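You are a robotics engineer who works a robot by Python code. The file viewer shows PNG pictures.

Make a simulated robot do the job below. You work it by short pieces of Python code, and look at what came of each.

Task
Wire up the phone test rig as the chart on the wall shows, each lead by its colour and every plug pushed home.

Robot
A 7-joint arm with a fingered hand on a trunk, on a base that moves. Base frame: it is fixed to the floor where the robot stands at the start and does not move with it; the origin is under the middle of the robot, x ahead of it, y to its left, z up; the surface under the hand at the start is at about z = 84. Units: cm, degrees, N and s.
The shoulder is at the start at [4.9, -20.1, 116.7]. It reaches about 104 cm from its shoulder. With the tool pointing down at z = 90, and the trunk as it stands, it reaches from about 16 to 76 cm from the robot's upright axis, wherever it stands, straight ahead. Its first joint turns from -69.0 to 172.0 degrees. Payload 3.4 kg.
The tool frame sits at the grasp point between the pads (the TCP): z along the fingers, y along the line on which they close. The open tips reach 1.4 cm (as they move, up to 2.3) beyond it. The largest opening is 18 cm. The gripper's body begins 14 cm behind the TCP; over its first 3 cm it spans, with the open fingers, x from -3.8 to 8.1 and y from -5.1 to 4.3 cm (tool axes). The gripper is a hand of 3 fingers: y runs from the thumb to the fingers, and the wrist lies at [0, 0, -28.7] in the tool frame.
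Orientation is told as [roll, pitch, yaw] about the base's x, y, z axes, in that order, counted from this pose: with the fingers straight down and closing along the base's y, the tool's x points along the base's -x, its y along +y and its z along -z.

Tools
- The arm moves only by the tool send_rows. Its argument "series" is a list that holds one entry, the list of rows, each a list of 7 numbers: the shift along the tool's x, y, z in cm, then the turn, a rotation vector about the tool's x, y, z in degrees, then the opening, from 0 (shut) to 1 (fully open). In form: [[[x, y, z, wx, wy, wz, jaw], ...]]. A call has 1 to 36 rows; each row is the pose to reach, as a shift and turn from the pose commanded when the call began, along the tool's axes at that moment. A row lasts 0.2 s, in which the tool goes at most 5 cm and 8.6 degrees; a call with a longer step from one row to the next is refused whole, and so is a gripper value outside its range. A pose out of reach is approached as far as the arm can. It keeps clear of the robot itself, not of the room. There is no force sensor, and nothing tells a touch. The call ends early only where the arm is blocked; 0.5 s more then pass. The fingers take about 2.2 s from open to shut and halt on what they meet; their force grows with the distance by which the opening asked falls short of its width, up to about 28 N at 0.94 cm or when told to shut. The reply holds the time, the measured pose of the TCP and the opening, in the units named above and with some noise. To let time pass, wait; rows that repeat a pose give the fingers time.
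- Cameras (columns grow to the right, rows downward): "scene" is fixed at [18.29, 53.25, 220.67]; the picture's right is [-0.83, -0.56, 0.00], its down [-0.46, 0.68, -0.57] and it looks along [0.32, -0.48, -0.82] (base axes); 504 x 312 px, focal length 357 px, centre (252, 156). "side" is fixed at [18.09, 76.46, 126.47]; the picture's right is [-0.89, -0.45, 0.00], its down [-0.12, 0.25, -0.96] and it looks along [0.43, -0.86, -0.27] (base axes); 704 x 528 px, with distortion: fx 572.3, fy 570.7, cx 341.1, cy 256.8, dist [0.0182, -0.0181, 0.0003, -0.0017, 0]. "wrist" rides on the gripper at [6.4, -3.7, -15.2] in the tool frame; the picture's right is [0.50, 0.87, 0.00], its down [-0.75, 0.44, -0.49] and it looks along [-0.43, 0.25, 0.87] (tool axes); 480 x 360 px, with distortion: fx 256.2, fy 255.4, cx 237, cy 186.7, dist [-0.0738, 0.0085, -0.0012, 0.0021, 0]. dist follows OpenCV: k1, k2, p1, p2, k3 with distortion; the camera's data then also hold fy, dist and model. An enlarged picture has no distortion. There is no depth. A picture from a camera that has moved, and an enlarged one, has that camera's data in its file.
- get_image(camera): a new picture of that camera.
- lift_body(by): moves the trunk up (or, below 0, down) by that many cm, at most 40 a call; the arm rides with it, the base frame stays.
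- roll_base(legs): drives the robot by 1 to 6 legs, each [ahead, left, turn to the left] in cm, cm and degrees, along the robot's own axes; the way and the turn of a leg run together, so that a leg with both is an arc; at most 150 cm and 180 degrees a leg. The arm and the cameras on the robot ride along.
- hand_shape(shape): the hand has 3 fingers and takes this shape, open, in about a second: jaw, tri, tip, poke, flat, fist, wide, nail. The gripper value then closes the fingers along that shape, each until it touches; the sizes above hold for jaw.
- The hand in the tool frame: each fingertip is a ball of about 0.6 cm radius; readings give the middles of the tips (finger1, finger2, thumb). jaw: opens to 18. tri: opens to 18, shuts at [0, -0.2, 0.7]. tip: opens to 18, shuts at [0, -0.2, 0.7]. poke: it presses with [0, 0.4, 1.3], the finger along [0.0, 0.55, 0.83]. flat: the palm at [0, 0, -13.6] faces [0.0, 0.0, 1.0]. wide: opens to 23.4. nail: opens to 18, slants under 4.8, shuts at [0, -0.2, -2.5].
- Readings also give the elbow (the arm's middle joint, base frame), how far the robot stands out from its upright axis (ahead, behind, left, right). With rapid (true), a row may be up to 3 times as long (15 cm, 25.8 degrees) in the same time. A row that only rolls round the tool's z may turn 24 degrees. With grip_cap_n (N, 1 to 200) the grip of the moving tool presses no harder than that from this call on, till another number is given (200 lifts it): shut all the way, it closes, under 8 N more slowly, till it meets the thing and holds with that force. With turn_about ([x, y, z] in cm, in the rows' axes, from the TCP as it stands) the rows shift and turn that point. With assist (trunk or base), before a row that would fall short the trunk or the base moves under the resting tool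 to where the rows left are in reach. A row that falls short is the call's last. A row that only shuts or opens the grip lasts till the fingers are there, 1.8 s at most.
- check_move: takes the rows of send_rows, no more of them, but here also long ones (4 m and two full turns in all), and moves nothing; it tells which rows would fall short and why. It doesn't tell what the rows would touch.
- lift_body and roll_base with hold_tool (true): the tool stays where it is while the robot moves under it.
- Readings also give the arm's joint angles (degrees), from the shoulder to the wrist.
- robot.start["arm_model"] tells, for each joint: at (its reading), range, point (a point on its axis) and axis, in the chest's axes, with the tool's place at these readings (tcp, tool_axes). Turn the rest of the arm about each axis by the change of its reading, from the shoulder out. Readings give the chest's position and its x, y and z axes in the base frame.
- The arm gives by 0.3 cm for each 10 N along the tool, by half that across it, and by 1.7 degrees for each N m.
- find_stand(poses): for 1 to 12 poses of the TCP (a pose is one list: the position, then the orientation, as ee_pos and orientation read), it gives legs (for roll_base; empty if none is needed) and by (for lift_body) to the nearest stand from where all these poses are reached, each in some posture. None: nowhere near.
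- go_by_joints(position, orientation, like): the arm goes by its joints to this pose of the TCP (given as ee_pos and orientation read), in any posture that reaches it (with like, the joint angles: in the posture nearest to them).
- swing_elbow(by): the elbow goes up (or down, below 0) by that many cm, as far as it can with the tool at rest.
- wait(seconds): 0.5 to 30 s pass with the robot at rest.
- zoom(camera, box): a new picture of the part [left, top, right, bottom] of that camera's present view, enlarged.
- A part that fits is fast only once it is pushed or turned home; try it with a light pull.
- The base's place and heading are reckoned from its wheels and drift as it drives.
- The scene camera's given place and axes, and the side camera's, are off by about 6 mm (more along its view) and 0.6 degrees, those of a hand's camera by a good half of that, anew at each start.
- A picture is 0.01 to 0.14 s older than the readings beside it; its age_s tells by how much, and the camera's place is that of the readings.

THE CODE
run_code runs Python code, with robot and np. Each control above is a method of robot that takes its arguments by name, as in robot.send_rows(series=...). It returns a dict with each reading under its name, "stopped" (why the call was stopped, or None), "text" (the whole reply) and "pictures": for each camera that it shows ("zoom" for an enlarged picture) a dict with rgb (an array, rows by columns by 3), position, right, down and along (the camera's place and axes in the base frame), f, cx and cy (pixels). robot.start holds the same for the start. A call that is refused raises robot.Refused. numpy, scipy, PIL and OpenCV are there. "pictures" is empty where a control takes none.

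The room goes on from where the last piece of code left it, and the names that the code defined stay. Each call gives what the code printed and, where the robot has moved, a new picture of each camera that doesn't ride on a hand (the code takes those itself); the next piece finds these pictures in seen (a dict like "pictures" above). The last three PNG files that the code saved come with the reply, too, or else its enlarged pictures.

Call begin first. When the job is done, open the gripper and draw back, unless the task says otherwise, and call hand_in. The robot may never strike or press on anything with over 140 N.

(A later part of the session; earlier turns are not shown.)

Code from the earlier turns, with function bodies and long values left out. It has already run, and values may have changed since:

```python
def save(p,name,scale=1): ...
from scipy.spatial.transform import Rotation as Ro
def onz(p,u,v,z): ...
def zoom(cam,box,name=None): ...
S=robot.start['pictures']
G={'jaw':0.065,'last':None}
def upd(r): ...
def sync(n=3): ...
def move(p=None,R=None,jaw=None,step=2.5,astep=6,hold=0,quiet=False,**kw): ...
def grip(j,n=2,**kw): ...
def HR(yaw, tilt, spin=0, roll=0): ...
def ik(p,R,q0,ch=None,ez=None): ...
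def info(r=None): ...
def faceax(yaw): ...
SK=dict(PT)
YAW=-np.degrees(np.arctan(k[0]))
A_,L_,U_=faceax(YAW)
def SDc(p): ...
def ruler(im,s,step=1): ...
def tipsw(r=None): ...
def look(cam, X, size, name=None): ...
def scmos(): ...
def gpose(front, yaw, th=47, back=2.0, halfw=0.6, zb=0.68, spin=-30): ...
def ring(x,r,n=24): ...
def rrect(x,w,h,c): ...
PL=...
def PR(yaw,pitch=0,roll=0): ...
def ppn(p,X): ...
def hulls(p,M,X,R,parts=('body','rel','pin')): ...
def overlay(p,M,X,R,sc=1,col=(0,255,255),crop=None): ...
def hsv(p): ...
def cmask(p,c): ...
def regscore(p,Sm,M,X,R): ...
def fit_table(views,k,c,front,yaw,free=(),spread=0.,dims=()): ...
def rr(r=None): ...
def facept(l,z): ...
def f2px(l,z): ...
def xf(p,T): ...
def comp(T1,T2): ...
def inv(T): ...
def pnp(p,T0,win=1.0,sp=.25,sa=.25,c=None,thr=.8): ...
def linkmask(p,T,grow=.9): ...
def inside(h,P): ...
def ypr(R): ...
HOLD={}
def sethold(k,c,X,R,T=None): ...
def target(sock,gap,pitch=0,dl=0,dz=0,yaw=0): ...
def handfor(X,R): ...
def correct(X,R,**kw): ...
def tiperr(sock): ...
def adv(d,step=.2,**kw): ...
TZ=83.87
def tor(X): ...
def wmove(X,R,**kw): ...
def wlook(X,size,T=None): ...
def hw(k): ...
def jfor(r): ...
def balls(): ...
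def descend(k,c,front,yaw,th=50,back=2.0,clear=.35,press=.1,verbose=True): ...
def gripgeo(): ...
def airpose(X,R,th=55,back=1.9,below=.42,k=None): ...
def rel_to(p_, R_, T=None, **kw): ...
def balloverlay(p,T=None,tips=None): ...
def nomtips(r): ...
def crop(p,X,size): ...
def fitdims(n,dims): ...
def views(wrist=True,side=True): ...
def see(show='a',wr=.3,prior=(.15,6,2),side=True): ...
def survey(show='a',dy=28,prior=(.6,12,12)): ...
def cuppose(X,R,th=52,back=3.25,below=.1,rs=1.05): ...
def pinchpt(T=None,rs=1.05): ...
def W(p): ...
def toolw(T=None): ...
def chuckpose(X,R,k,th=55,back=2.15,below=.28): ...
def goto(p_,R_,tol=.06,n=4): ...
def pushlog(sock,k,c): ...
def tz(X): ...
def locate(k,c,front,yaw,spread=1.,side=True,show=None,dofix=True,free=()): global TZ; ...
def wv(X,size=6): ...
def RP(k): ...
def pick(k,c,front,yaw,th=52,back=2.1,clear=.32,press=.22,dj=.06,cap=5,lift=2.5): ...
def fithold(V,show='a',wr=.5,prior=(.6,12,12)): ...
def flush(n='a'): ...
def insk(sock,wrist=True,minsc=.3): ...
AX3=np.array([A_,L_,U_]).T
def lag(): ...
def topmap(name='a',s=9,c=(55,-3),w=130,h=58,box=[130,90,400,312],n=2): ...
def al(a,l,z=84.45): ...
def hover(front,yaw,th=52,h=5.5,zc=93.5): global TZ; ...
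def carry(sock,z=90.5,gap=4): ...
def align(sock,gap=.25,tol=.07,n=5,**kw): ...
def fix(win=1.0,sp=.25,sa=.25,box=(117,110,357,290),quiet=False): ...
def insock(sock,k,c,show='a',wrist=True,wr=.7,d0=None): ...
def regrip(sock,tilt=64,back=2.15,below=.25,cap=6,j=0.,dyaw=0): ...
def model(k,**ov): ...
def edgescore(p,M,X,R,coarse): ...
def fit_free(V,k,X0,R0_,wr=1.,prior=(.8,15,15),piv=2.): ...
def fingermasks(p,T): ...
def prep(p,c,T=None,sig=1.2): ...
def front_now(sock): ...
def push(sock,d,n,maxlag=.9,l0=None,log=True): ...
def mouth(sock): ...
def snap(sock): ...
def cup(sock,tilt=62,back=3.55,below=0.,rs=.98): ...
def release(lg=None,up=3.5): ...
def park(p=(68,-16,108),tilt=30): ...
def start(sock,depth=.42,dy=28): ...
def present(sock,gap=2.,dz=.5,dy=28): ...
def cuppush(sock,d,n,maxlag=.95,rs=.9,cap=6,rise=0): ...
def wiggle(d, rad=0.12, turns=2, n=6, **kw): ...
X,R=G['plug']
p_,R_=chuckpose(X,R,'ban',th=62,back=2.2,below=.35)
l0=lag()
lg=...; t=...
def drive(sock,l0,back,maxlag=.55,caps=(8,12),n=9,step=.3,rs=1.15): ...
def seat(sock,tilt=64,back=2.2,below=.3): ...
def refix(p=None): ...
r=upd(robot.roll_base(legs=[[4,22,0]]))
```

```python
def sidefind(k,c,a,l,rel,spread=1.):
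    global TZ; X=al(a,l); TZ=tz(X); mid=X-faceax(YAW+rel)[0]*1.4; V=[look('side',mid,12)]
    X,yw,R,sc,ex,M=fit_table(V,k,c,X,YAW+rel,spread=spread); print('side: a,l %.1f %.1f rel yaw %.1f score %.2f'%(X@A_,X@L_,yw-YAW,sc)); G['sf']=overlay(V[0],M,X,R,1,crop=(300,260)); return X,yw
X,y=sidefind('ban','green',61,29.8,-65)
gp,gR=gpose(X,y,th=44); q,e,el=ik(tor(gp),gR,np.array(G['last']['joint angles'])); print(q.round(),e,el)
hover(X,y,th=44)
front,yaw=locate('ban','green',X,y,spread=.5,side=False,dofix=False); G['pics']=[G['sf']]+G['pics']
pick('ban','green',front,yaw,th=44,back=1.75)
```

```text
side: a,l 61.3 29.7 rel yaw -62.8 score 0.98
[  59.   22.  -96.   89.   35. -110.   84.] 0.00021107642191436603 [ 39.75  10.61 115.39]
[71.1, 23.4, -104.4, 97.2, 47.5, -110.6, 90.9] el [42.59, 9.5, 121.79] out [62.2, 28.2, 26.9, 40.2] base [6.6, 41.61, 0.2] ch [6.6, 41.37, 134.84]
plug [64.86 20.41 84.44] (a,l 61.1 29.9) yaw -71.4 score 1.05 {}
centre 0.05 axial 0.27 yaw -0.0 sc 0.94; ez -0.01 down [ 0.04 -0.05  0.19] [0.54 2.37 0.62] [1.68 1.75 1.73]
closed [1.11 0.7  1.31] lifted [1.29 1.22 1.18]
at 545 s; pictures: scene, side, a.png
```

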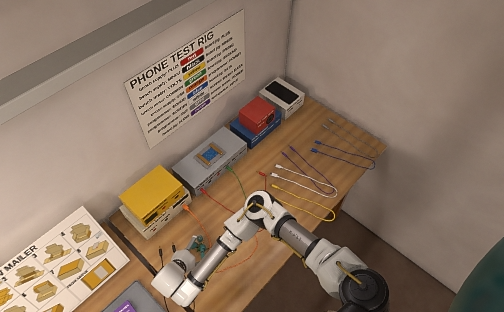

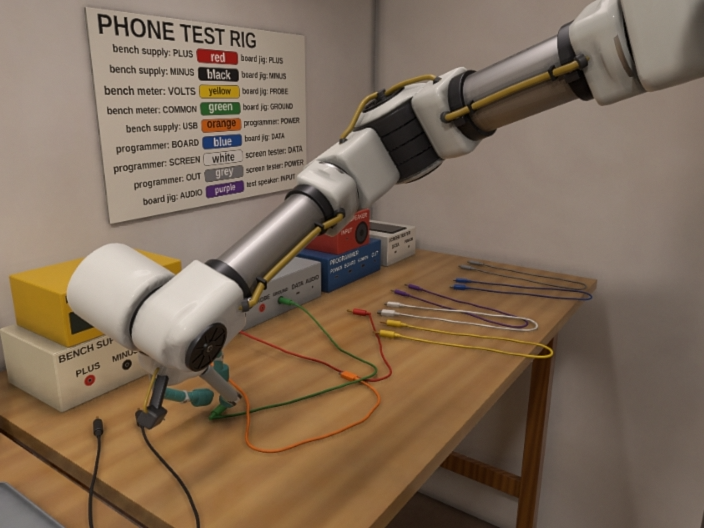

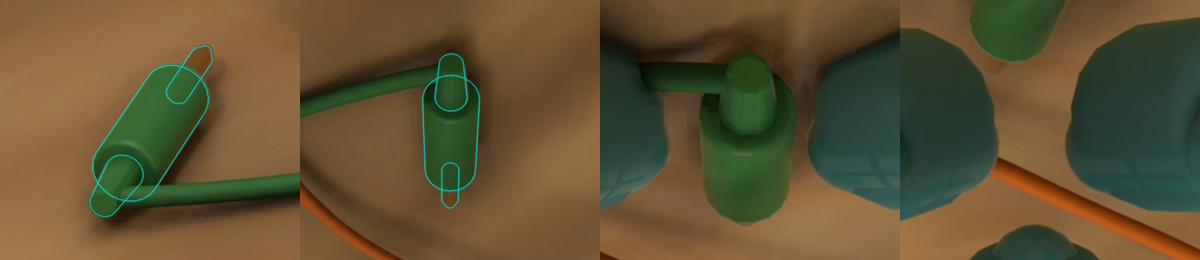

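```python
grip(jfor(1.75),grip_cap_n=200); move(G['p']+[0,0,3],quiet=True)
front,yaw=locate('ban','green',front,yaw,spread=.5,side=False,dofix=False)
pick('ban','green',front,yaw,th=48,back=1.35,press=.25,dj=.09,lift=1.2)
```

```text
plug [64.41 20.14 84.44] (a,l 60.7 29.5) yaw -82.7 score 1.06 {}
centre 0.14 axial -0.13 yaw 0.0 sc 0.92; ez -0.09 down [-0.07 -0.04  0.35] [0.8  2.77 0.82] [1.77 1.73 1.65]
closed [1.1  0.62 1.22] lifted [1.17 1.03 1.31]
at 555 s; pictures: scene, side, a.png
```

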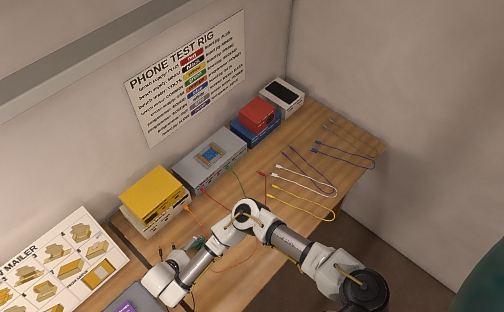

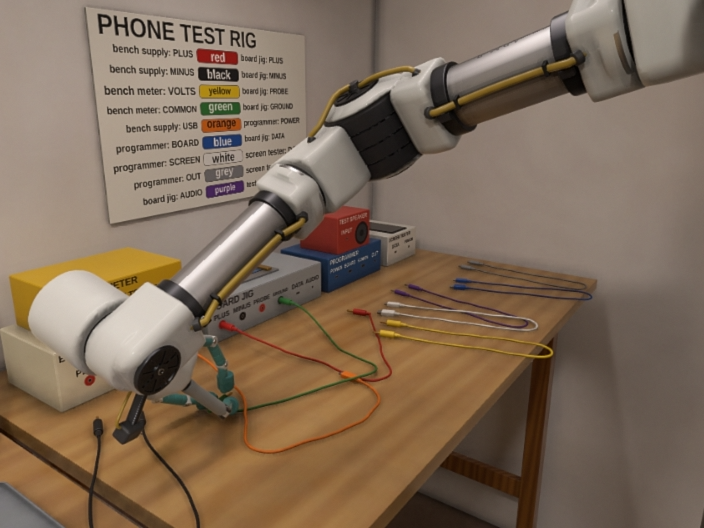

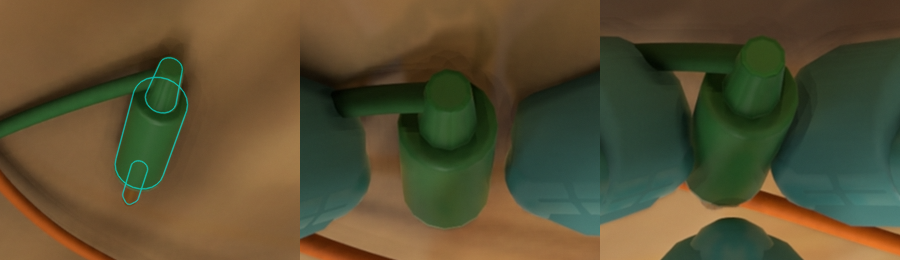

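```python
p_,R_=handfor(al(65,31,86.2),PR(YAW,2)); move(p_,R_,step=.8,astep=4,quiet=True); print(rr()); info()
carry('mCOMMON'); G['wide']=False; present('mCOMMON'); flush()
```

```text
[1.19 1.03 1.31]
[73.0, 46.9, -124.6, 111.7, 1.0, -66.1, 58.3] el [34.78, -4.67, 124.89] out [63.5, 28.2, 26.9, 55.3] base [6.59, 41.61, 0.2] ch [6.59, 41.18, 135.0]
[1.28 1.27 1.31]
[87.0, 55.2, -121.5, 113.1, 18.3, -57.3, 42.2] el [32.48, -8.04, 131.95] out [70.4, 28.2, 26.9, 59.0] base [6.6, 41.61, 0.2] ch [6.64, 41.11, 134.8]
  in hand [-0.44  0.92  0.26] [-9.28  0.58] ypr [28.45 -9.06 -0.09] [0.05, 0.0, -0.07]
  pinch 0.89 behind, -0.04 above axis; top tip -0.29 behind, 1.55 above; lean 55.3
Traceback (most recent call last):
  File "code91", line 3, in <module>
    carry('mCOMMON'); G['wide']=False; present('mCOMMON'); flush()
                                       ~~~~~~~^^^^^^^^^^^
  File "code82", line 8, in present
    if G['sc'][-1]<.2: flush(); raise RuntimeError('poor survey')
                                ^^^^^^^^^^^^^^^^^^^^^^^^^^^^^^^^^
RuntimeError: poor survey
at 568 s; pictures: scene, side, a.png
```

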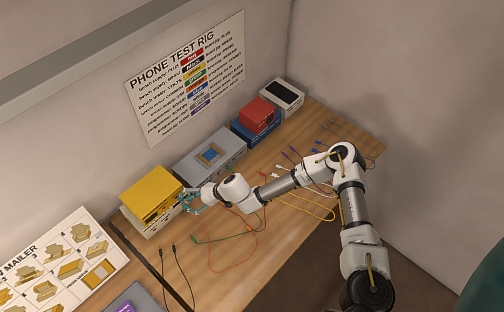

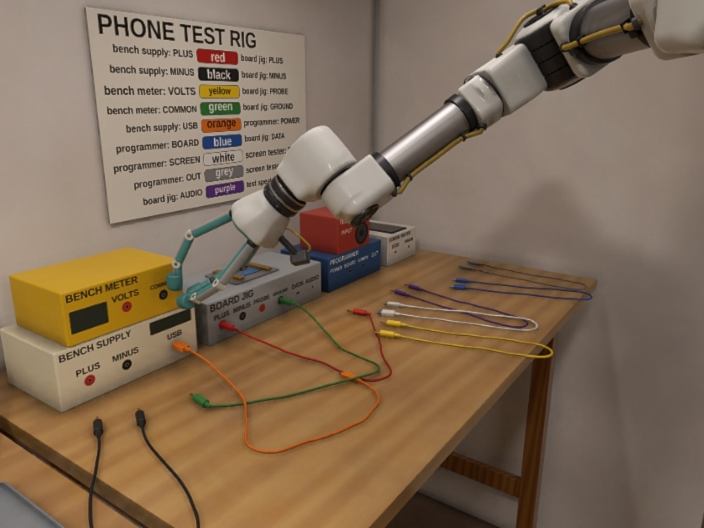

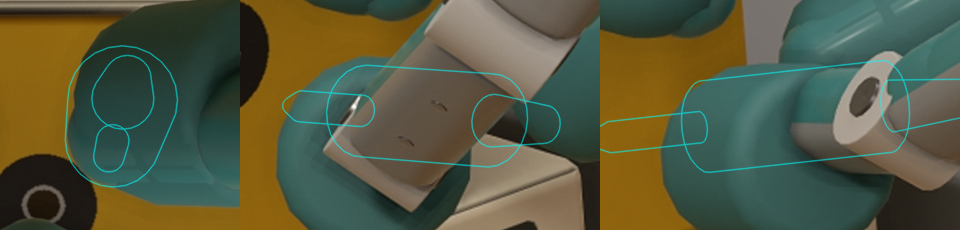

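```python
def tighten(dj=.17,cap=12):
    j=jfor(RP(HOLD['k'])-dj); assert (G['jaw']-j)*18>.31
    grip(j,3,grip_cap_n=cap); print('tight',rr())
def heldpic():
    p,Rt=G['T'][0]@G['p']+G['T'][1],G['T'][0]@G['R']; G['Tn']=G['T']; return wv(p+Rt@HOLD['X']-Rt@HOLD['R'][:,0]*1.5)
grip(jfor(1.75),grip_cap_n=200); move(G['p']-A_*6,HR(YAW,50,-30),quiet=True)
f0=onz(SDc(S['side']),194,397,84.45); X,y=sidefind('ban','green',f0@A_,f0@L_,-5)
hover(X,y,th=52)
front,yaw=locate('ban','green',X,y,spread=.5)
pick('ban','green',front,yaw,th=52,back=2.05,press=.25,dj=-.01,cap=4,lift=.8); tighten(); move(G['p']+[0,0,2],step=.5,quiet=True); print(rr()); save(np.hstack(G['pics']+[heldpic()]),'a.png')
```

```text
side: a,l 65.8 30.4 rel yaw -8.2 score 1.03
[68.0, 45.9, -115.7, 114.7, 2.1, -79.3, 57.6] el [34.74, -3.78, 122.31] out [64.0, 28.2, 26.9, 54.2] base [6.6, 41.61, 0.2] ch [6.52, 41.15, 135.0]
plug [69.56 20.32 84.44] (a,l 65.8 30.5) yaw -16.5 score 0.99 {}
centre 0.11 axial -0.00 yaw 0.1 sc 0.92; ez 0.02 down [-0.01 -0.25  0.23] [0.57 2.64 0.57] [1.78 1.86 1.67]
closed [1.32 0.94 1.15] lifted [1.32 0.9  1.3 ]
tight [1.32 0.9  1.31]
[1.32 0.9  1.2 ]
at 586 s; pictures: scene, side, a.png
```

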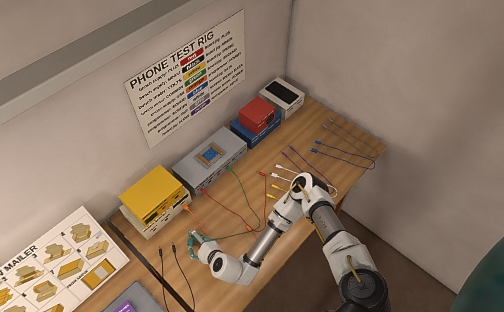

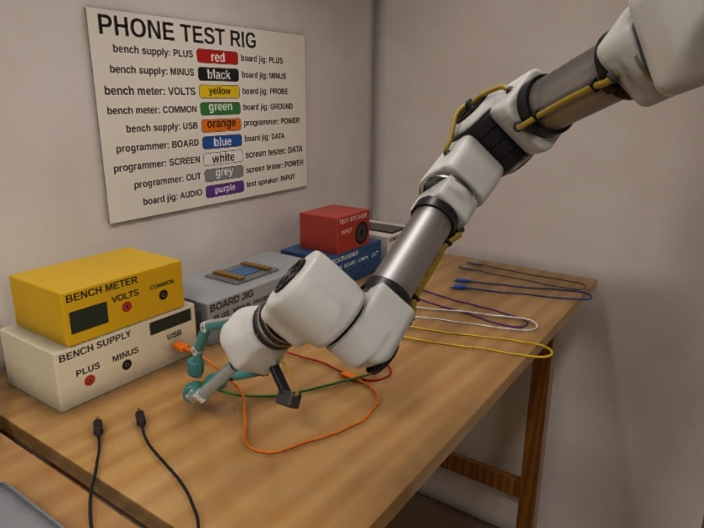

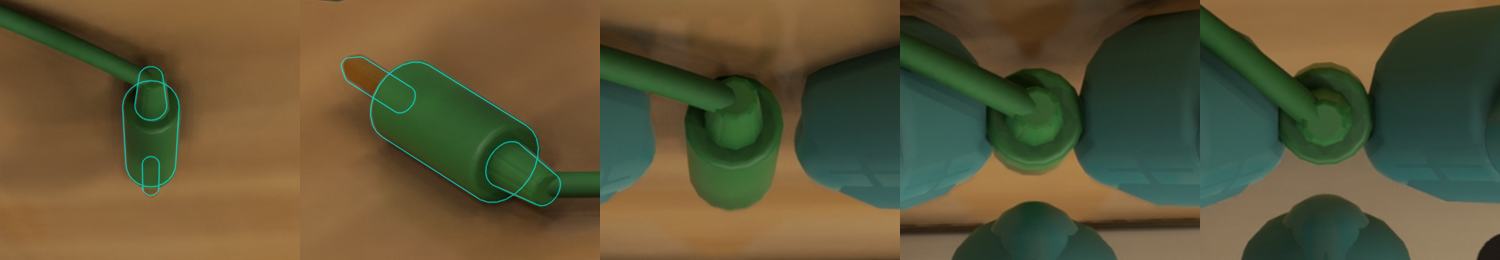

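```python
HOLD['R']=HOLD['R']@PR(0,-13); Pn=np.array([.2,-.11,.7]); HOLD['X']=(nomtips(1.27)[0]+nomtips(1.27)[2])/2+HOLD['R']@np.array([2.05,0,-.1])
p_,R_=handfor(al(68,29,90),PR(YAW,-3)); move(p_,R_,step=.6,astep=3,quiet=True); print(rr()); a=heldpic()
p_,R_=handfor(*target('mCOMMON',3,dz=.3)); move(p_,R_,step=.6,astep=3,quiet=True); print(rr()); b=heldpic(); save(np.hstack([a,b]),'b.png')
G['wide']=False; present('mCOMMON',dy=22); flush()
```

```text
[1.21 0.9  1.2 ]
[1.15 0.9  1.27]
pnp: few 2
  in hand [-0.01 -0.02 -0.11] [-5.25  3.21] ypr [24.78 -4.94  0.07] [0.47, 0.17, 0.47]
  pinch 2.05 behind, 0.20 above axis; top tip 1.48 behind, 1.63 above; lean 68.0
at 594 s; pictures: scene, side, b.png, a.png
```

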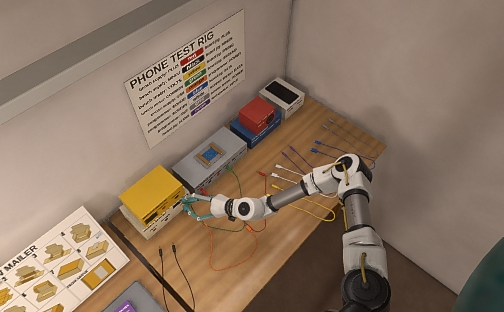

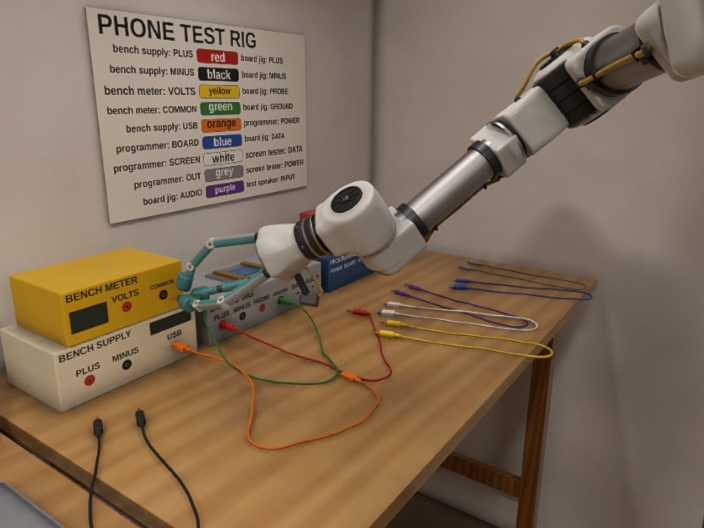

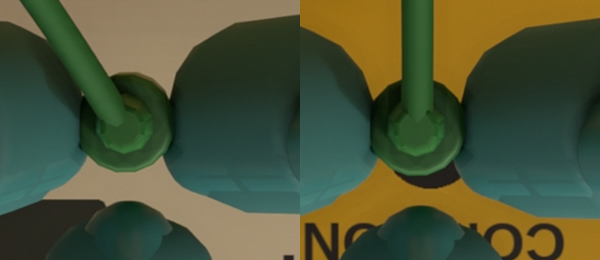

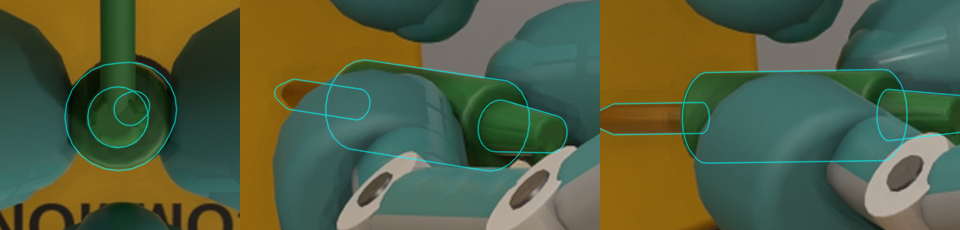

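```python
def enter(sock,depth=.42,more=0,tol=.08):
    e=align(sock,tol=tol,n=3); l0=lag()
    move(G['ideal']+G['T'][0].T@A_*(.25+depth-.15),step=.15,quiet=True); wiggle(.15,rad=.07,turns=1); snap(sock); print('started',front_now(sock),lag()-l0,rr())
    for i in range(more):
        wiggle(.2,rad=.08,turns=1); snap(sock); print('   on',front_now(sock),lag()-l0,rr())
    return l0
l0=enter('mCOMMON',more=1); flush()
```

```text
in hand [ 0.03 -0.03 -0.02] [-0.58 -0.54] ypr [-0.14 -0.75 -0.03] [0.47, 0.35]
  tip depth,left,up [-0.31 -0.11 -0.06] r [1.2 0.9 1.2]
  in hand [-0.05  0.01  0.01] [ 1.2  -1.15] ypr [-1.32  1.02 -0.04] [0.42, 0.4]
  tip depth,left,up [-0.3  -0.05  0.03] r [1.2 0.9 1.2]
started [-1.04  0.04  0.05] [0.06 0.04 0.04] [1.08 1.03 1.16]
   on [-0.87 -0.03  0.08] [ 0.04 -0.03  0.08] [1.08 1.12 1.16]
at 603 s; pictures: scene, side, a.png
```

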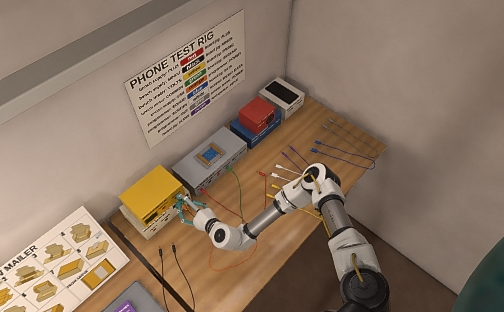

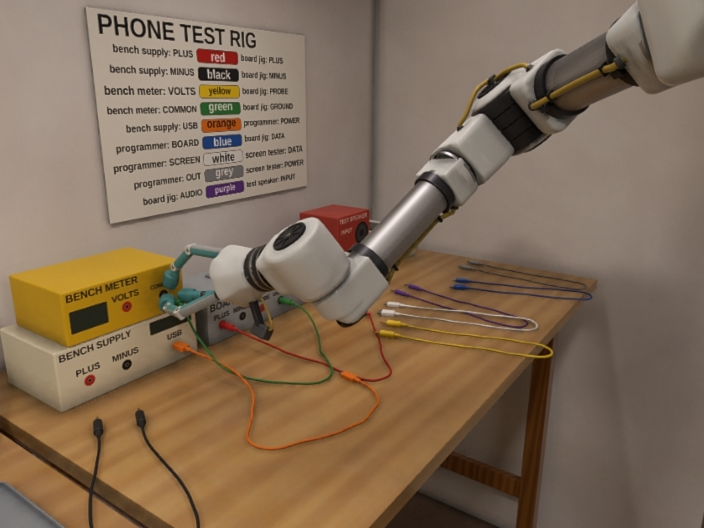

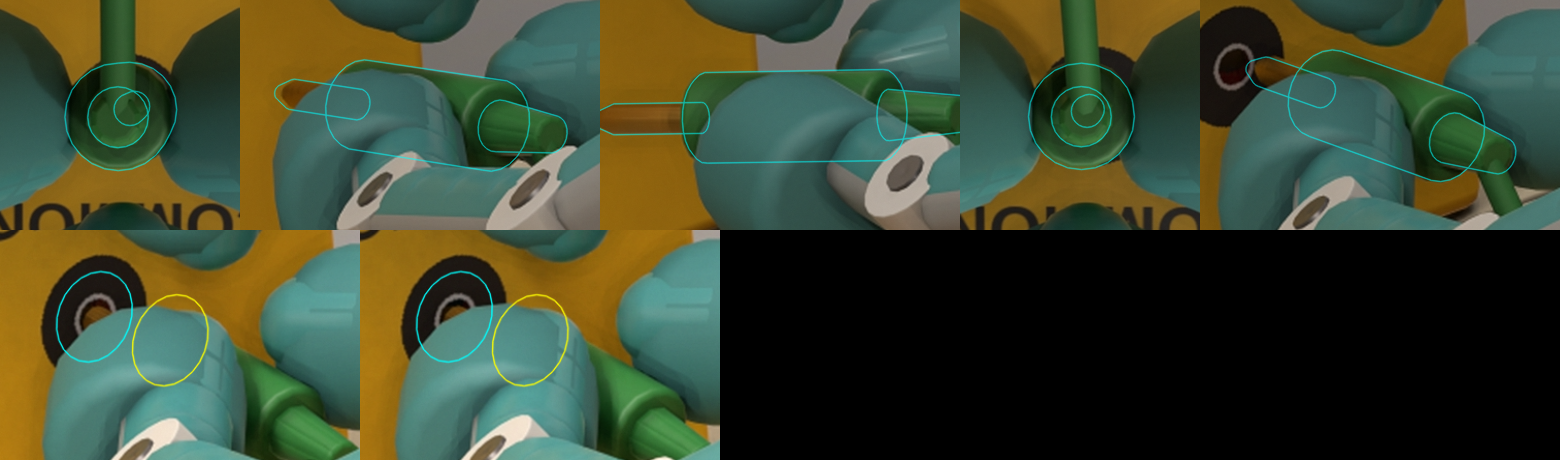

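```python
G['log']=[]; grip(jfor(1.85),grip_cap_n=200); g=insock('mCOMMON','ban','green')
```

```text
mCOMMON gap 1.26 (depth 0.24) yaw 0.7 pitch 11.2 roll 0.0 off [0.06 0.01] [1.16, 0.72] [1.33, 0.94]
at 604 s; pictures: scene, side, a.png
```

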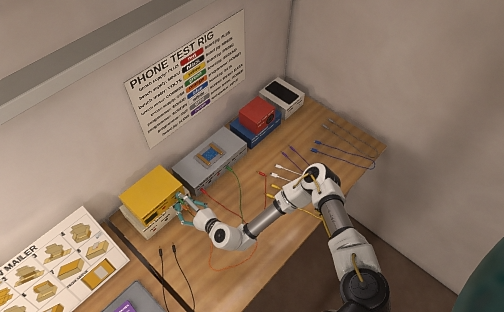

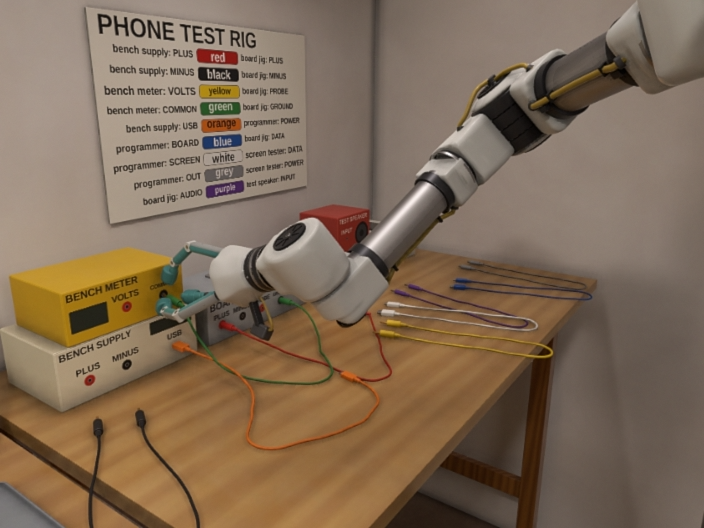

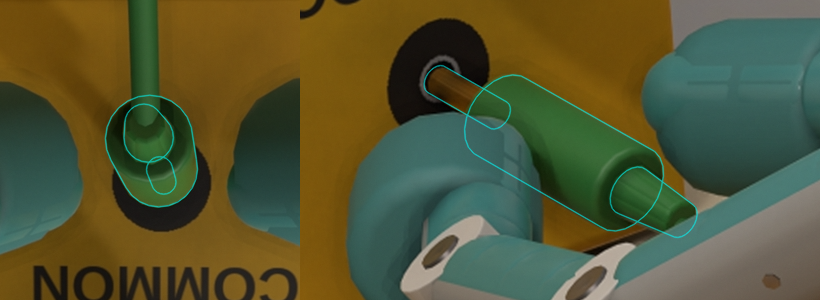

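```python
g=seat('mCOMMON',tilt=69)
```

```text
regrip (array([-0.04,  0.06, -0.06]), 2) [1.36 1.1  0.78]
  gap 0.75 lag [-0.1  -0.01  0.01] lz [-0.01 -0.27] [1.36 0.99 0.73]
  grip lost
mCOMMON gap 0.97 (depth 0.53) yaw -2.9 pitch 1.7 roll -0.0 off [0.05 0.03] [1.05, 0.79] [1.07, 1.0]
at 616 s; pictures: scene, side, a.png
```

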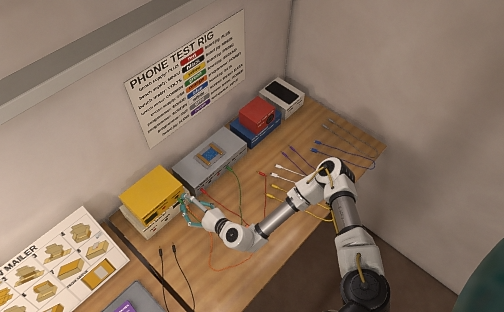

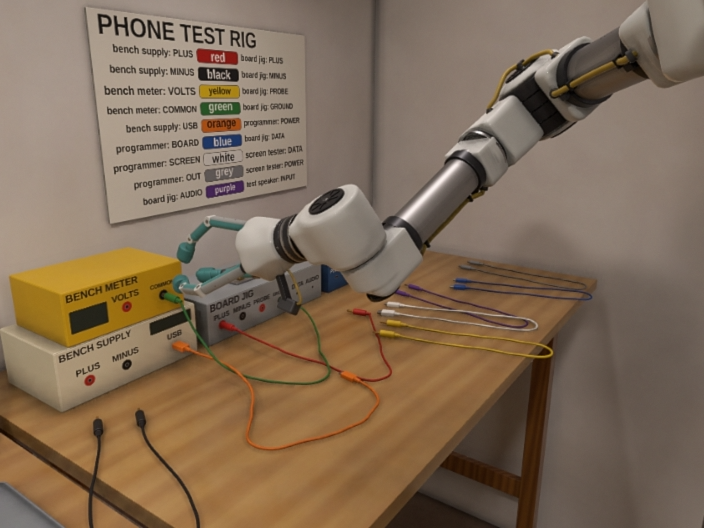

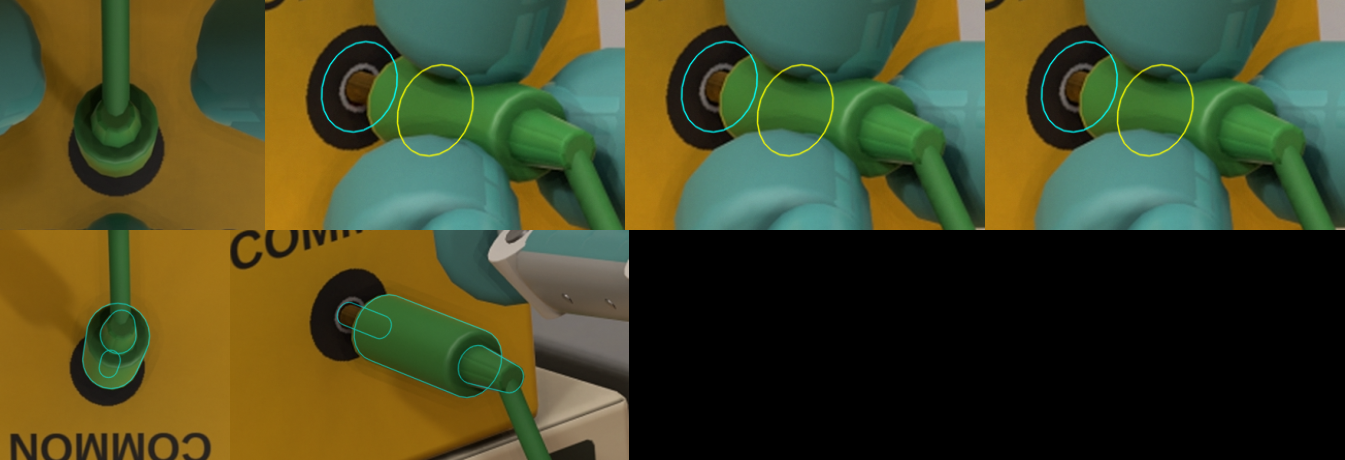

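```python
_regrip=regrip
def regrip(sock,tilt=64,back=2.15,below=.25,cap=6,j=0.,dyaw=0):
    X,R=G['plug']; p_,R_=chuckpose(X,R,HOLD['k'],th=tilt-ypr(R)[1],back=back,below=below)
    if np.linalg.norm(toolw(G['Tn'])[0]-p_)>2.: rel_to(p_+[0,0,1.]-A_*.3,HR(YAW+dyaw,tilt,-30),step=.8); G['Tn']=fix(quiet=True)[0]
    _regrip(sock,tilt,back,below,cap,j,dyaw)
def drive(sock,l0,back,maxlag=.55,caps=(10,12),n=9,step=.3,rs=1.15,rad=.12):
    last=None; k=HOLD['k']
    for i in range(n):
        wiggle(step,rad=rad,grip_cap_n=caps[min(i,len(caps)-1)]); snap(sock); lg=lag()-l0; t=(pinchpt(rs=rs)-SK[sock])@AX3; g=-t[0]-back; r=rr()
        print('  gap %.2f'%g,'lag',lg,'lz',t[1:],r)
        if r[0]+r[2]<2*RP(k)-.8 or r[0]+r[2]>2*RP(k)+.4: print('  grip lost'); break
        if lg[0]<-maxlag and last is not None and last-g<.13: break
        if lg[0]<-maxlag-.3 or g<-.75: break
        last=g; dl=t[1]+(r[0]-r[2])*.433-.04
        if abs(dl)>.13: move(G['p']-G['T'][0].T@L_*dl*.6,quiet=True); l0=l0
    return lg
def seat(sock,tilt=64,back=2.2,below=.3,**kw):
    k=HOLD['k']; G['log']=[]
    regrip(sock,tilt=tilt,back=back,below=below,cap=7); X,R=G['plug']; r=rr()
    if r[0]+r[2]<2*RP(k)-.8: G['log'].append(mouth(sock)); flush(); raise RuntimeError('regrip empty')
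    G['Tn']=fix(quiet=True)[0]; l0=lag(); t=(pinchpt(rs=1.15)-SK[sock])@AX3
    move(G['p']+G['T'][0].T@(-L_*(t[1]+(r[0]-r[2])*.3-.03)+U_*(-below+.02-t[2])+A_*.15),step=.1,quiet=True); snap(sock)
    lg=drive(sock,l0,back,**kw); G['log']=G['log'][:2]+G['log'][-1:]
    release(lg); g=insk(sock); flush(); return g
g=seat('mCOMMON',tilt=69,below=.35)
```

```text
regrip (array([ 0.06,  0.06, -0.03]), 1) [1.18 0.97 0.98]
  gap 0.51 lag [-0.11 -0.08  0.05] lz [-0.11 -0.27] [1.19 0.74 0.98]
  gap 0.37 lag [-0.27 -0.06  0.05] lz [-0.08 -0.28] [1.19 0.74 0.98]
  gap 0.24 lag [-0.45 -0.01  0.04] lz [-0.04 -0.29] [1.19 0.74 0.98]
  gap -0.14 lag [-0.36  0.01  0.04] lz [-0.02 -0.29] [1.19 0.74 0.98]
  gap -0.27 lag [-0.54  0.05 -0.02] lz [ 0.02 -0.35] [1.19 0.74 0.98]
  gap -0.38 lag [-0.72  0.06 -0.02] lz [ 0.04 -0.35] [1.19 0.74 0.98]
mCOMMON gap 0.01 (depth 1.49) yaw 0.5 pitch 0.3 roll -0.0 off [0.04 0.03] [0.91, 0.81] [0.95, 1.01]
at 648 s; pictures: scene, side, a.png
```

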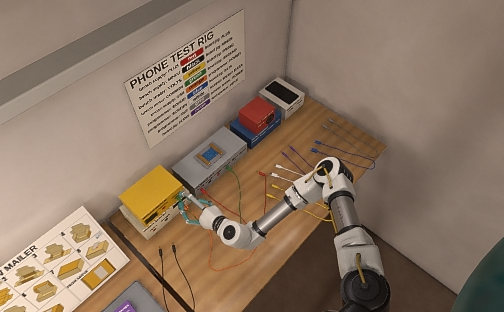

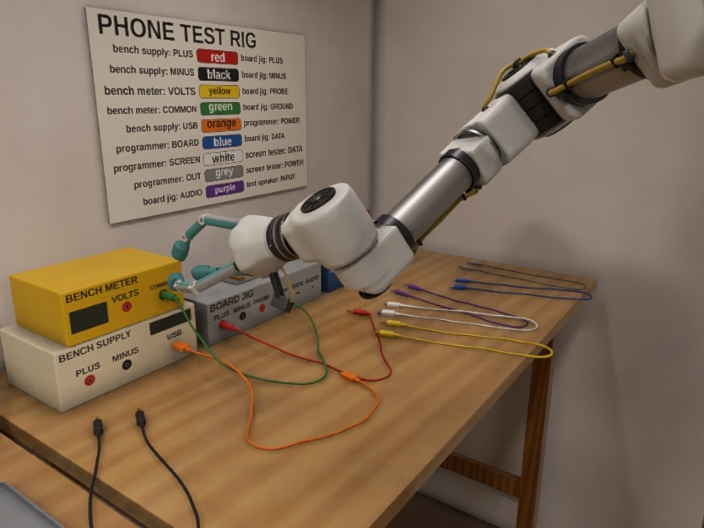

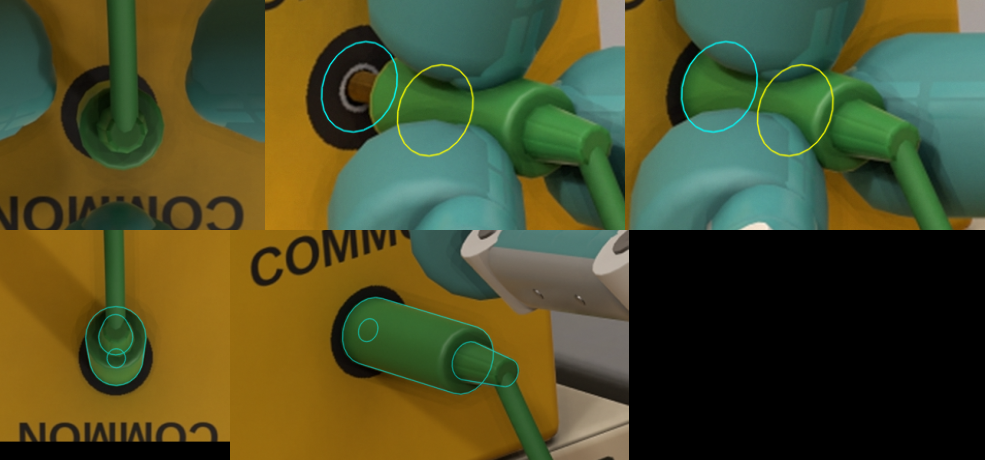

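```python
def start(sock,depth=.42,dy=25):
    G['wide']=False; present(sock,dy=dy); e=align(sock,tol=.08,n=3)
    move(G['ideal']+G['T'][0].T@A_*(.25+depth),step=.15,quiet=True); snap(sock); print('started',front_now(sock),rr())
    grip(jfor(RP(HOLD['k'])+.55),grip_cap_n=200); g=insk(sock); flush(); return g
move(G['p']-A_*5,quiet=True)
X,y=sidefind('ban','black',68.5,37.8,-30,spread=.5); hover(X,y,th=50,zc=95)
front,yaw=locate('ban','black',X,y,spread=.5,side=False); G['pics']=[G['sf']]+G['pics']
pick('ban','black',front,yaw,th=50,back=2.0,press=.25,dj=.08)
```

```text
side: a,l 68.5 37.7 rel yaw -30.1 score 0.78
[65.4, 22.9, -104.2, 95.8, 20.6, -98.2, 64.0] el [41.39, 9.88, 118.59] out [68.1, 28.2, 26.9, 39.9] base [6.6, 41.62, 0.2] ch [6.72, 41.32, 134.89]
plug [73.44 27.09 84.43] (a,l 68.6 37.7) yaw -38.9 score 0.73 {}
centre 0.10 axial 0.25 yaw 0.1 sc 0.66; ez -0.05 down [-0.05 -0.26  0.39] [0.75 2.81 0.88] [1.76 1.79 1.57]
closed [1.26 0.77 1.05] lifted [1.28 1.06 1.19]
at 662 s; pictures: scene, side, a.png
```

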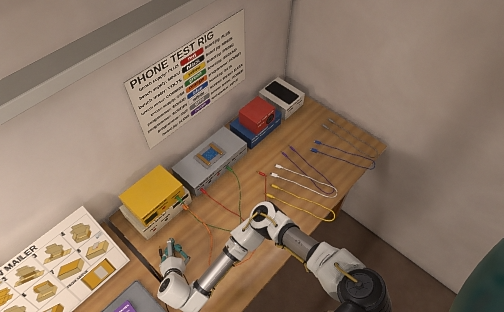

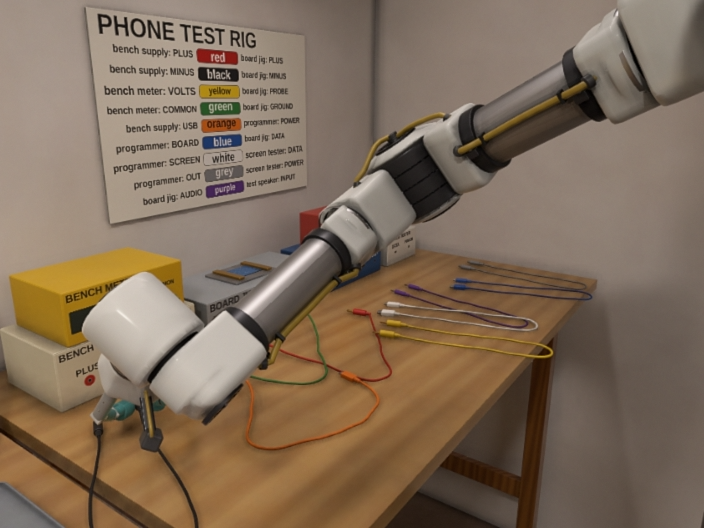

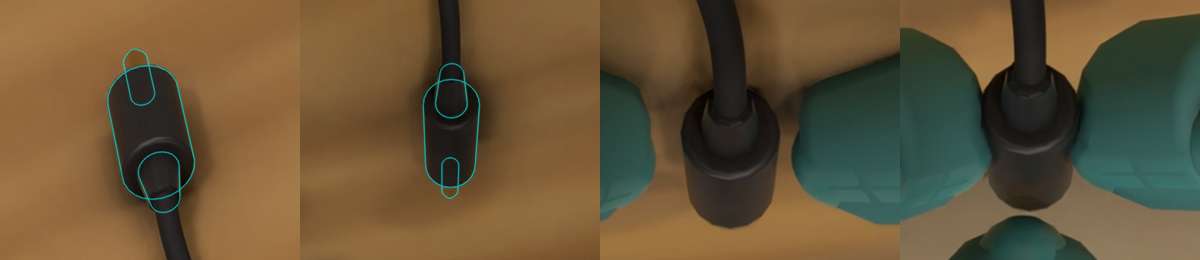

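```python
info()
```

```text
[62.9, 21.6, -104.8, 91.7, 19.0, -95.8, 65.0] el [40.76, 10.51, 117.45] out [67.7, 28.2, 26.9, 39.2] base [6.6, 41.61, 0.2] ch [6.68, 41.43, 135.09]
at 662 s; pictures: none, as the robot has not moved
```

```python
carry('sMINUS',z=88.5); g=start('sMINUS'); print(g)
```

```text
[1.28 1.16 1.21]
[68.9, 43.6, -112.6, 102.6, 7.0, -62.0, 48.0] el [35.79, -2.63, 122.94] out [70.5, 28.2, 26.9, 53.2] base [6.6, 41.61, 0.2] ch [6.64, 41.17, 134.93]
  in hand [-0.16  0.05 -0.05] [3.65 0.33] ypr [25.3   3.76 -0.01] [0.59, 0.29, 0.52]
  pinch 1.75 behind, 0.22 above axis; top tip 0.51 behind, 1.43 above; lean 44.3
  in hand [-0.02  0.01 -0.01] [1.49 0.2 ] ypr [ 0.19  1.51 -0.13] [0.48, 0.38]
  tip depth,left,up [-0.44  0.05  0.11] r [1.28 1.16 1.21]
  in hand [ 0.02 -0.   -0.02] [0.69 0.07] ypr [0.32 0.74 0.02] [0.44, 0.37]
  tip depth,left,up [-0.19  0.12  0.06] r [1.28 1.16 1.21]
  in hand [-0.   -0.    0.01] [-0.04 -0.  ] ypr [0.32 0.65 0.02] [0.44, 0.36]
  tip depth,left,up [-0.18  0.09  0.07] r [1.28 1.16 1.21]
  in hand [-0.  0. -0.] [-0.03 -0.  ] ypr [0.31 0.63 0.01] [0.45, 0.36]
  tip depth,left,up [-0.18  0.08  0.07] r [1.28 1.16 1.21]
started [-1.2  -0.12  0.03] [1.4  1.16 1.21]
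sMINUS gap 1.28 (depth 0.22) yaw 1.4 pitch 9.6 roll 0.0 off [0.02 0.  ] [0.97, 0.57] [0.02, 0.03]
1.2787962936759005
at 674 s; pictures: scene, side, a.png
```

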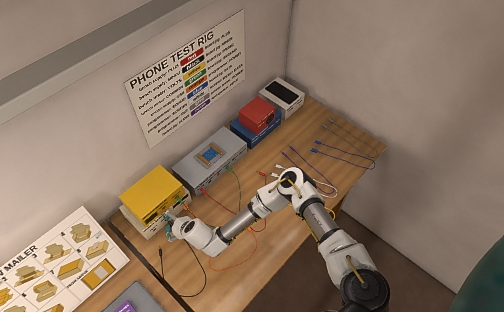

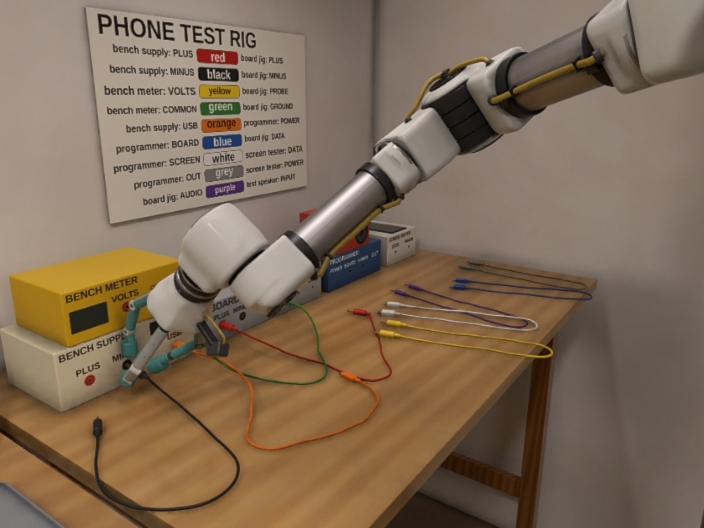

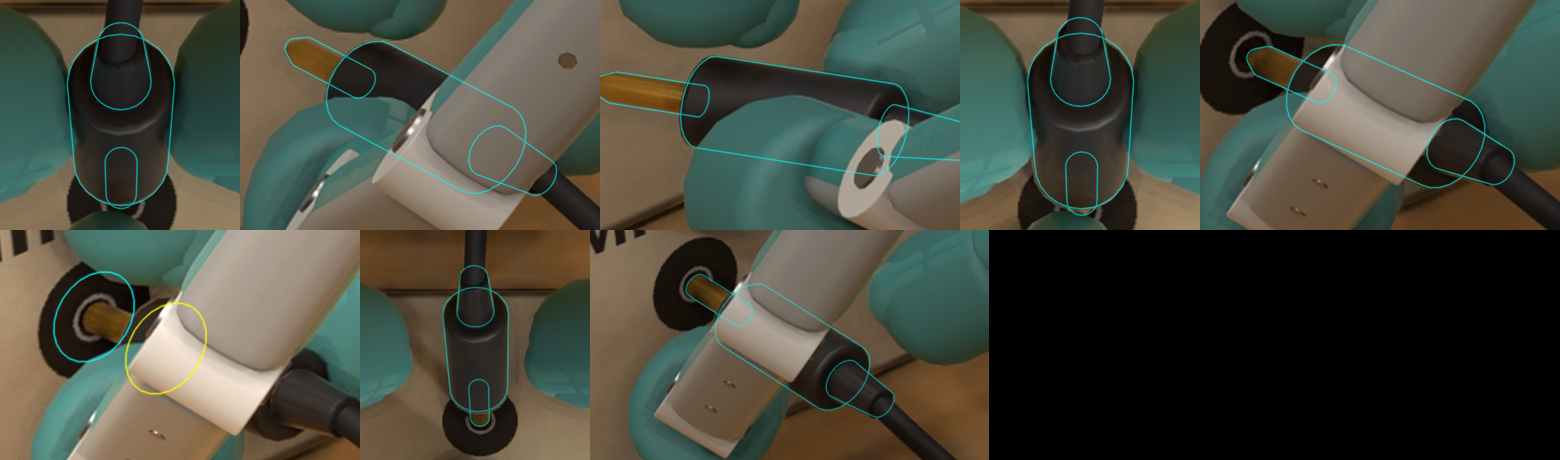

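```python
g=seat('sMINUS'); print(g)
```

```text
regrip (array([ 0.05, -0.04, -0.02]), 1) [1.21 1.06 1.02]
  gap 0.76 lag [-0.06  0.01 -0.  ] lz [-0.01 -0.28] [1.19 0.8  1.02]
  gap 0.43 lag [-0.03  0.    0.02] lz [-0.02 -0.26] [1.19 0.81 1.02]
  gap 0.31 lag [-0.21  0.07  0.03] lz [ 0.05 -0.25] [1.18 0.81 1.02]
  gap 0.14 lag [-0.34  0.13  0.03] lz [ 0.1  -0.25] [1.13 0.74 1.07]
  gap -0.28 lag [-0.22  0.07  0.07] lz [ 0.04 -0.21] [1.13 0.74 1.07]
  gap -0.36 lag [-0.45  0.11  0.04] lz [ 0.08 -0.24] [1.13 0.74 1.07]
  gap -0.43 lag [-0.67  0.1   0.05] lz [ 0.08 -0.23] [1.18 0.74 1.07]
sMINUS gap 0.07 (depth 1.43) yaw -0.6 pitch 0.3 roll -0.0 off [0.02 0.05] [0.93, 0.38] [0.0, 0.0]
0.07145881215233518
at 710 s; pictures: scene, side, a.png
```

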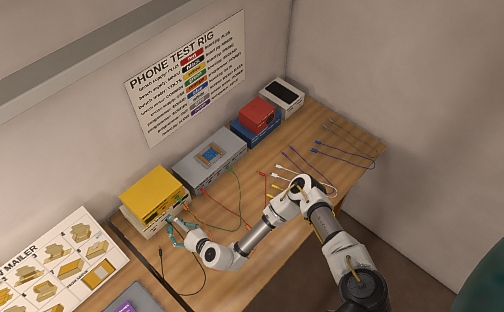

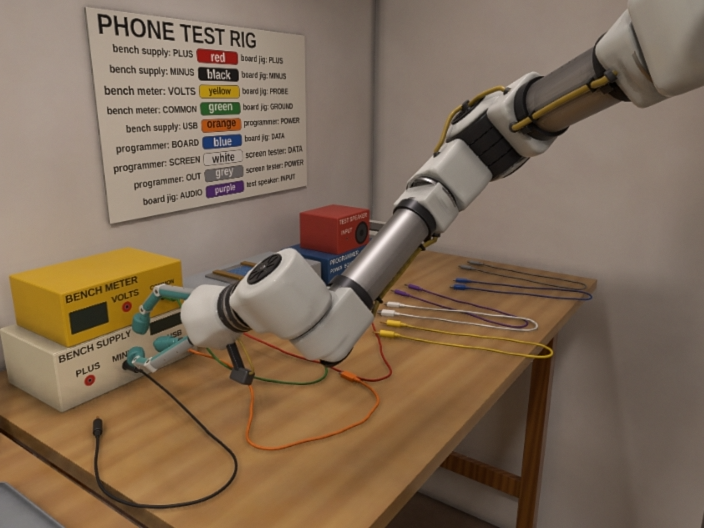

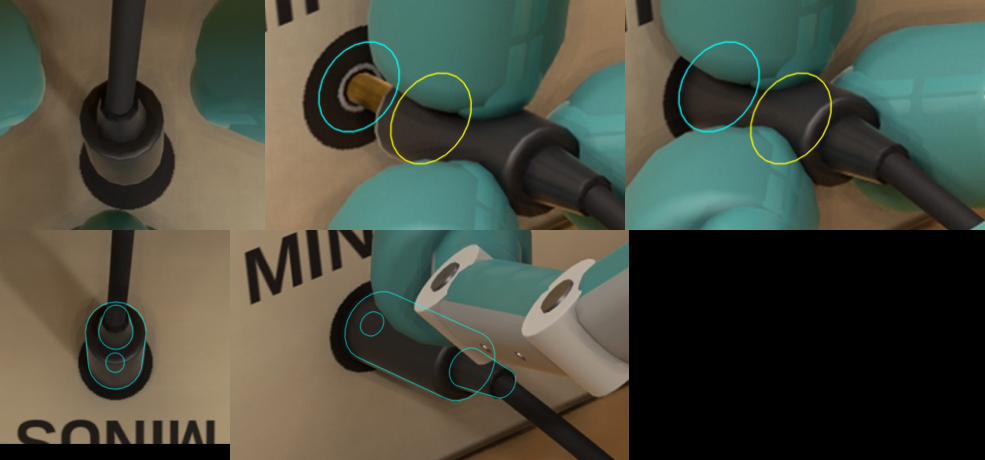

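```python
f,y=sidefind('ban','black',71.1,42.3,-30); print(f,y)
hover(f,y,th=48)
f,y=locate('ban','black',f,y,spread=.6)
a=look('side',SK['sMINUS']-A_*1.8,7); save(np.hstack([np.vstack([G['sf'],G['pics'][0]]),np.clip(a['rgb'][:520]*1.5,0,255).astype('u1')]),'a.png')
```

```text
side: a,l 71.2 42.3 rel yaw -32.6 score 0.75
[76.71 31.16 84.43] -41.22189478004685
[64.1, 14.8, -98.9, 83.8, 23.0, -96.7, 60.4] el [42.18, 14.88, 117.77] out [71.3, 28.1, 26.9, 34.4] base [6.6, 41.61, 0.2] ch [6.71, 41.5, 135.02]
plug [76.87 31.18 84.43] (a,l 71.4 42.3) yaw -39.3 score 0.79 {}
at 714 s; pictures: scene, side, a.png
```

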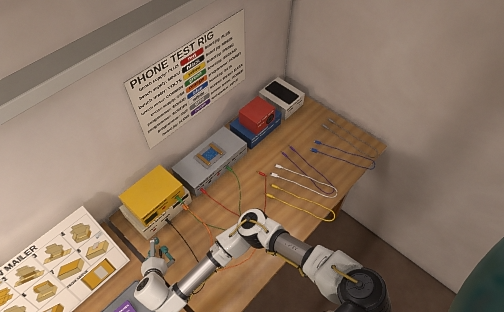

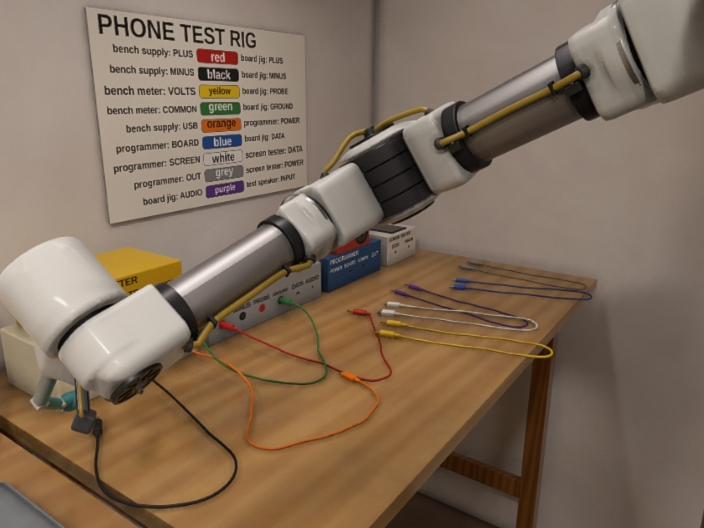

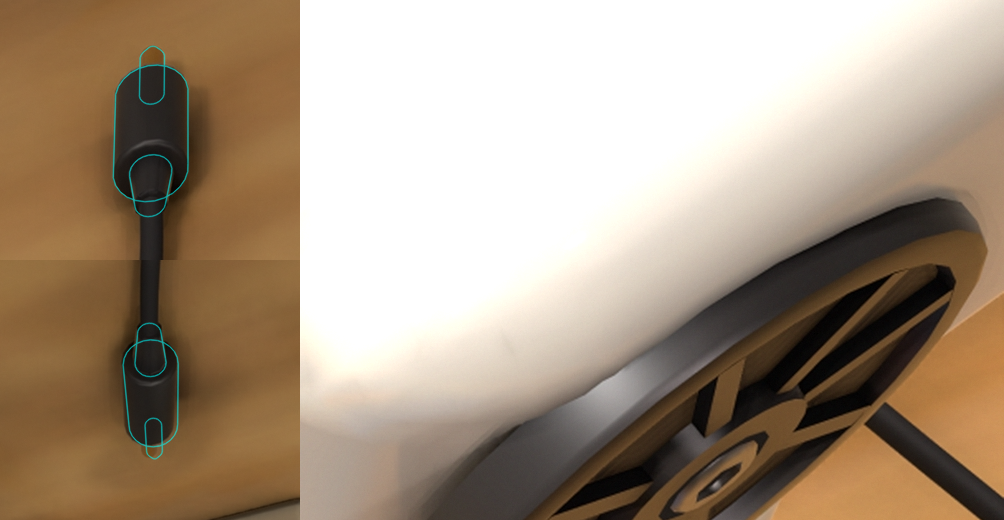

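```python
pick('ban','black',f,y,th=48,back=2.0,press=.25,dj=.07,cap=5)
def via(a,l,z,yaw=0,pitch=0,step=1.5):
    # bring the held plug's front to (a,l,z), heading YAW+yaw
    X=al(a,l,z); R=PR(YAW+yaw,pitch)
    if 'd' in PL[HOLD['k']]:
        Rh=R@HOLD['R'].T; lat=Rh@np.array([.5,.866,0]); v=R.T@lat; R=R@Ro.from_euler('x',-np.arctan2(v[2],v[1])).as_matrix()
    move(*handfor(X,R),step=step,astep=4,quiet=True); print('via',a,l,z,rr())
```

```text
centre 0.07 axial 0.17 yaw -1.5 sc 0.61; ez -0.05 down [ 0.03 -0.15  0.37] [0.78 2.59 0.79] [1.78 1.6  1.56]
closed [1.42 0.86 1.02] lifted [1.38 1.28 1.1 ]
at 723 s; pictures: scene, side, a.png
```

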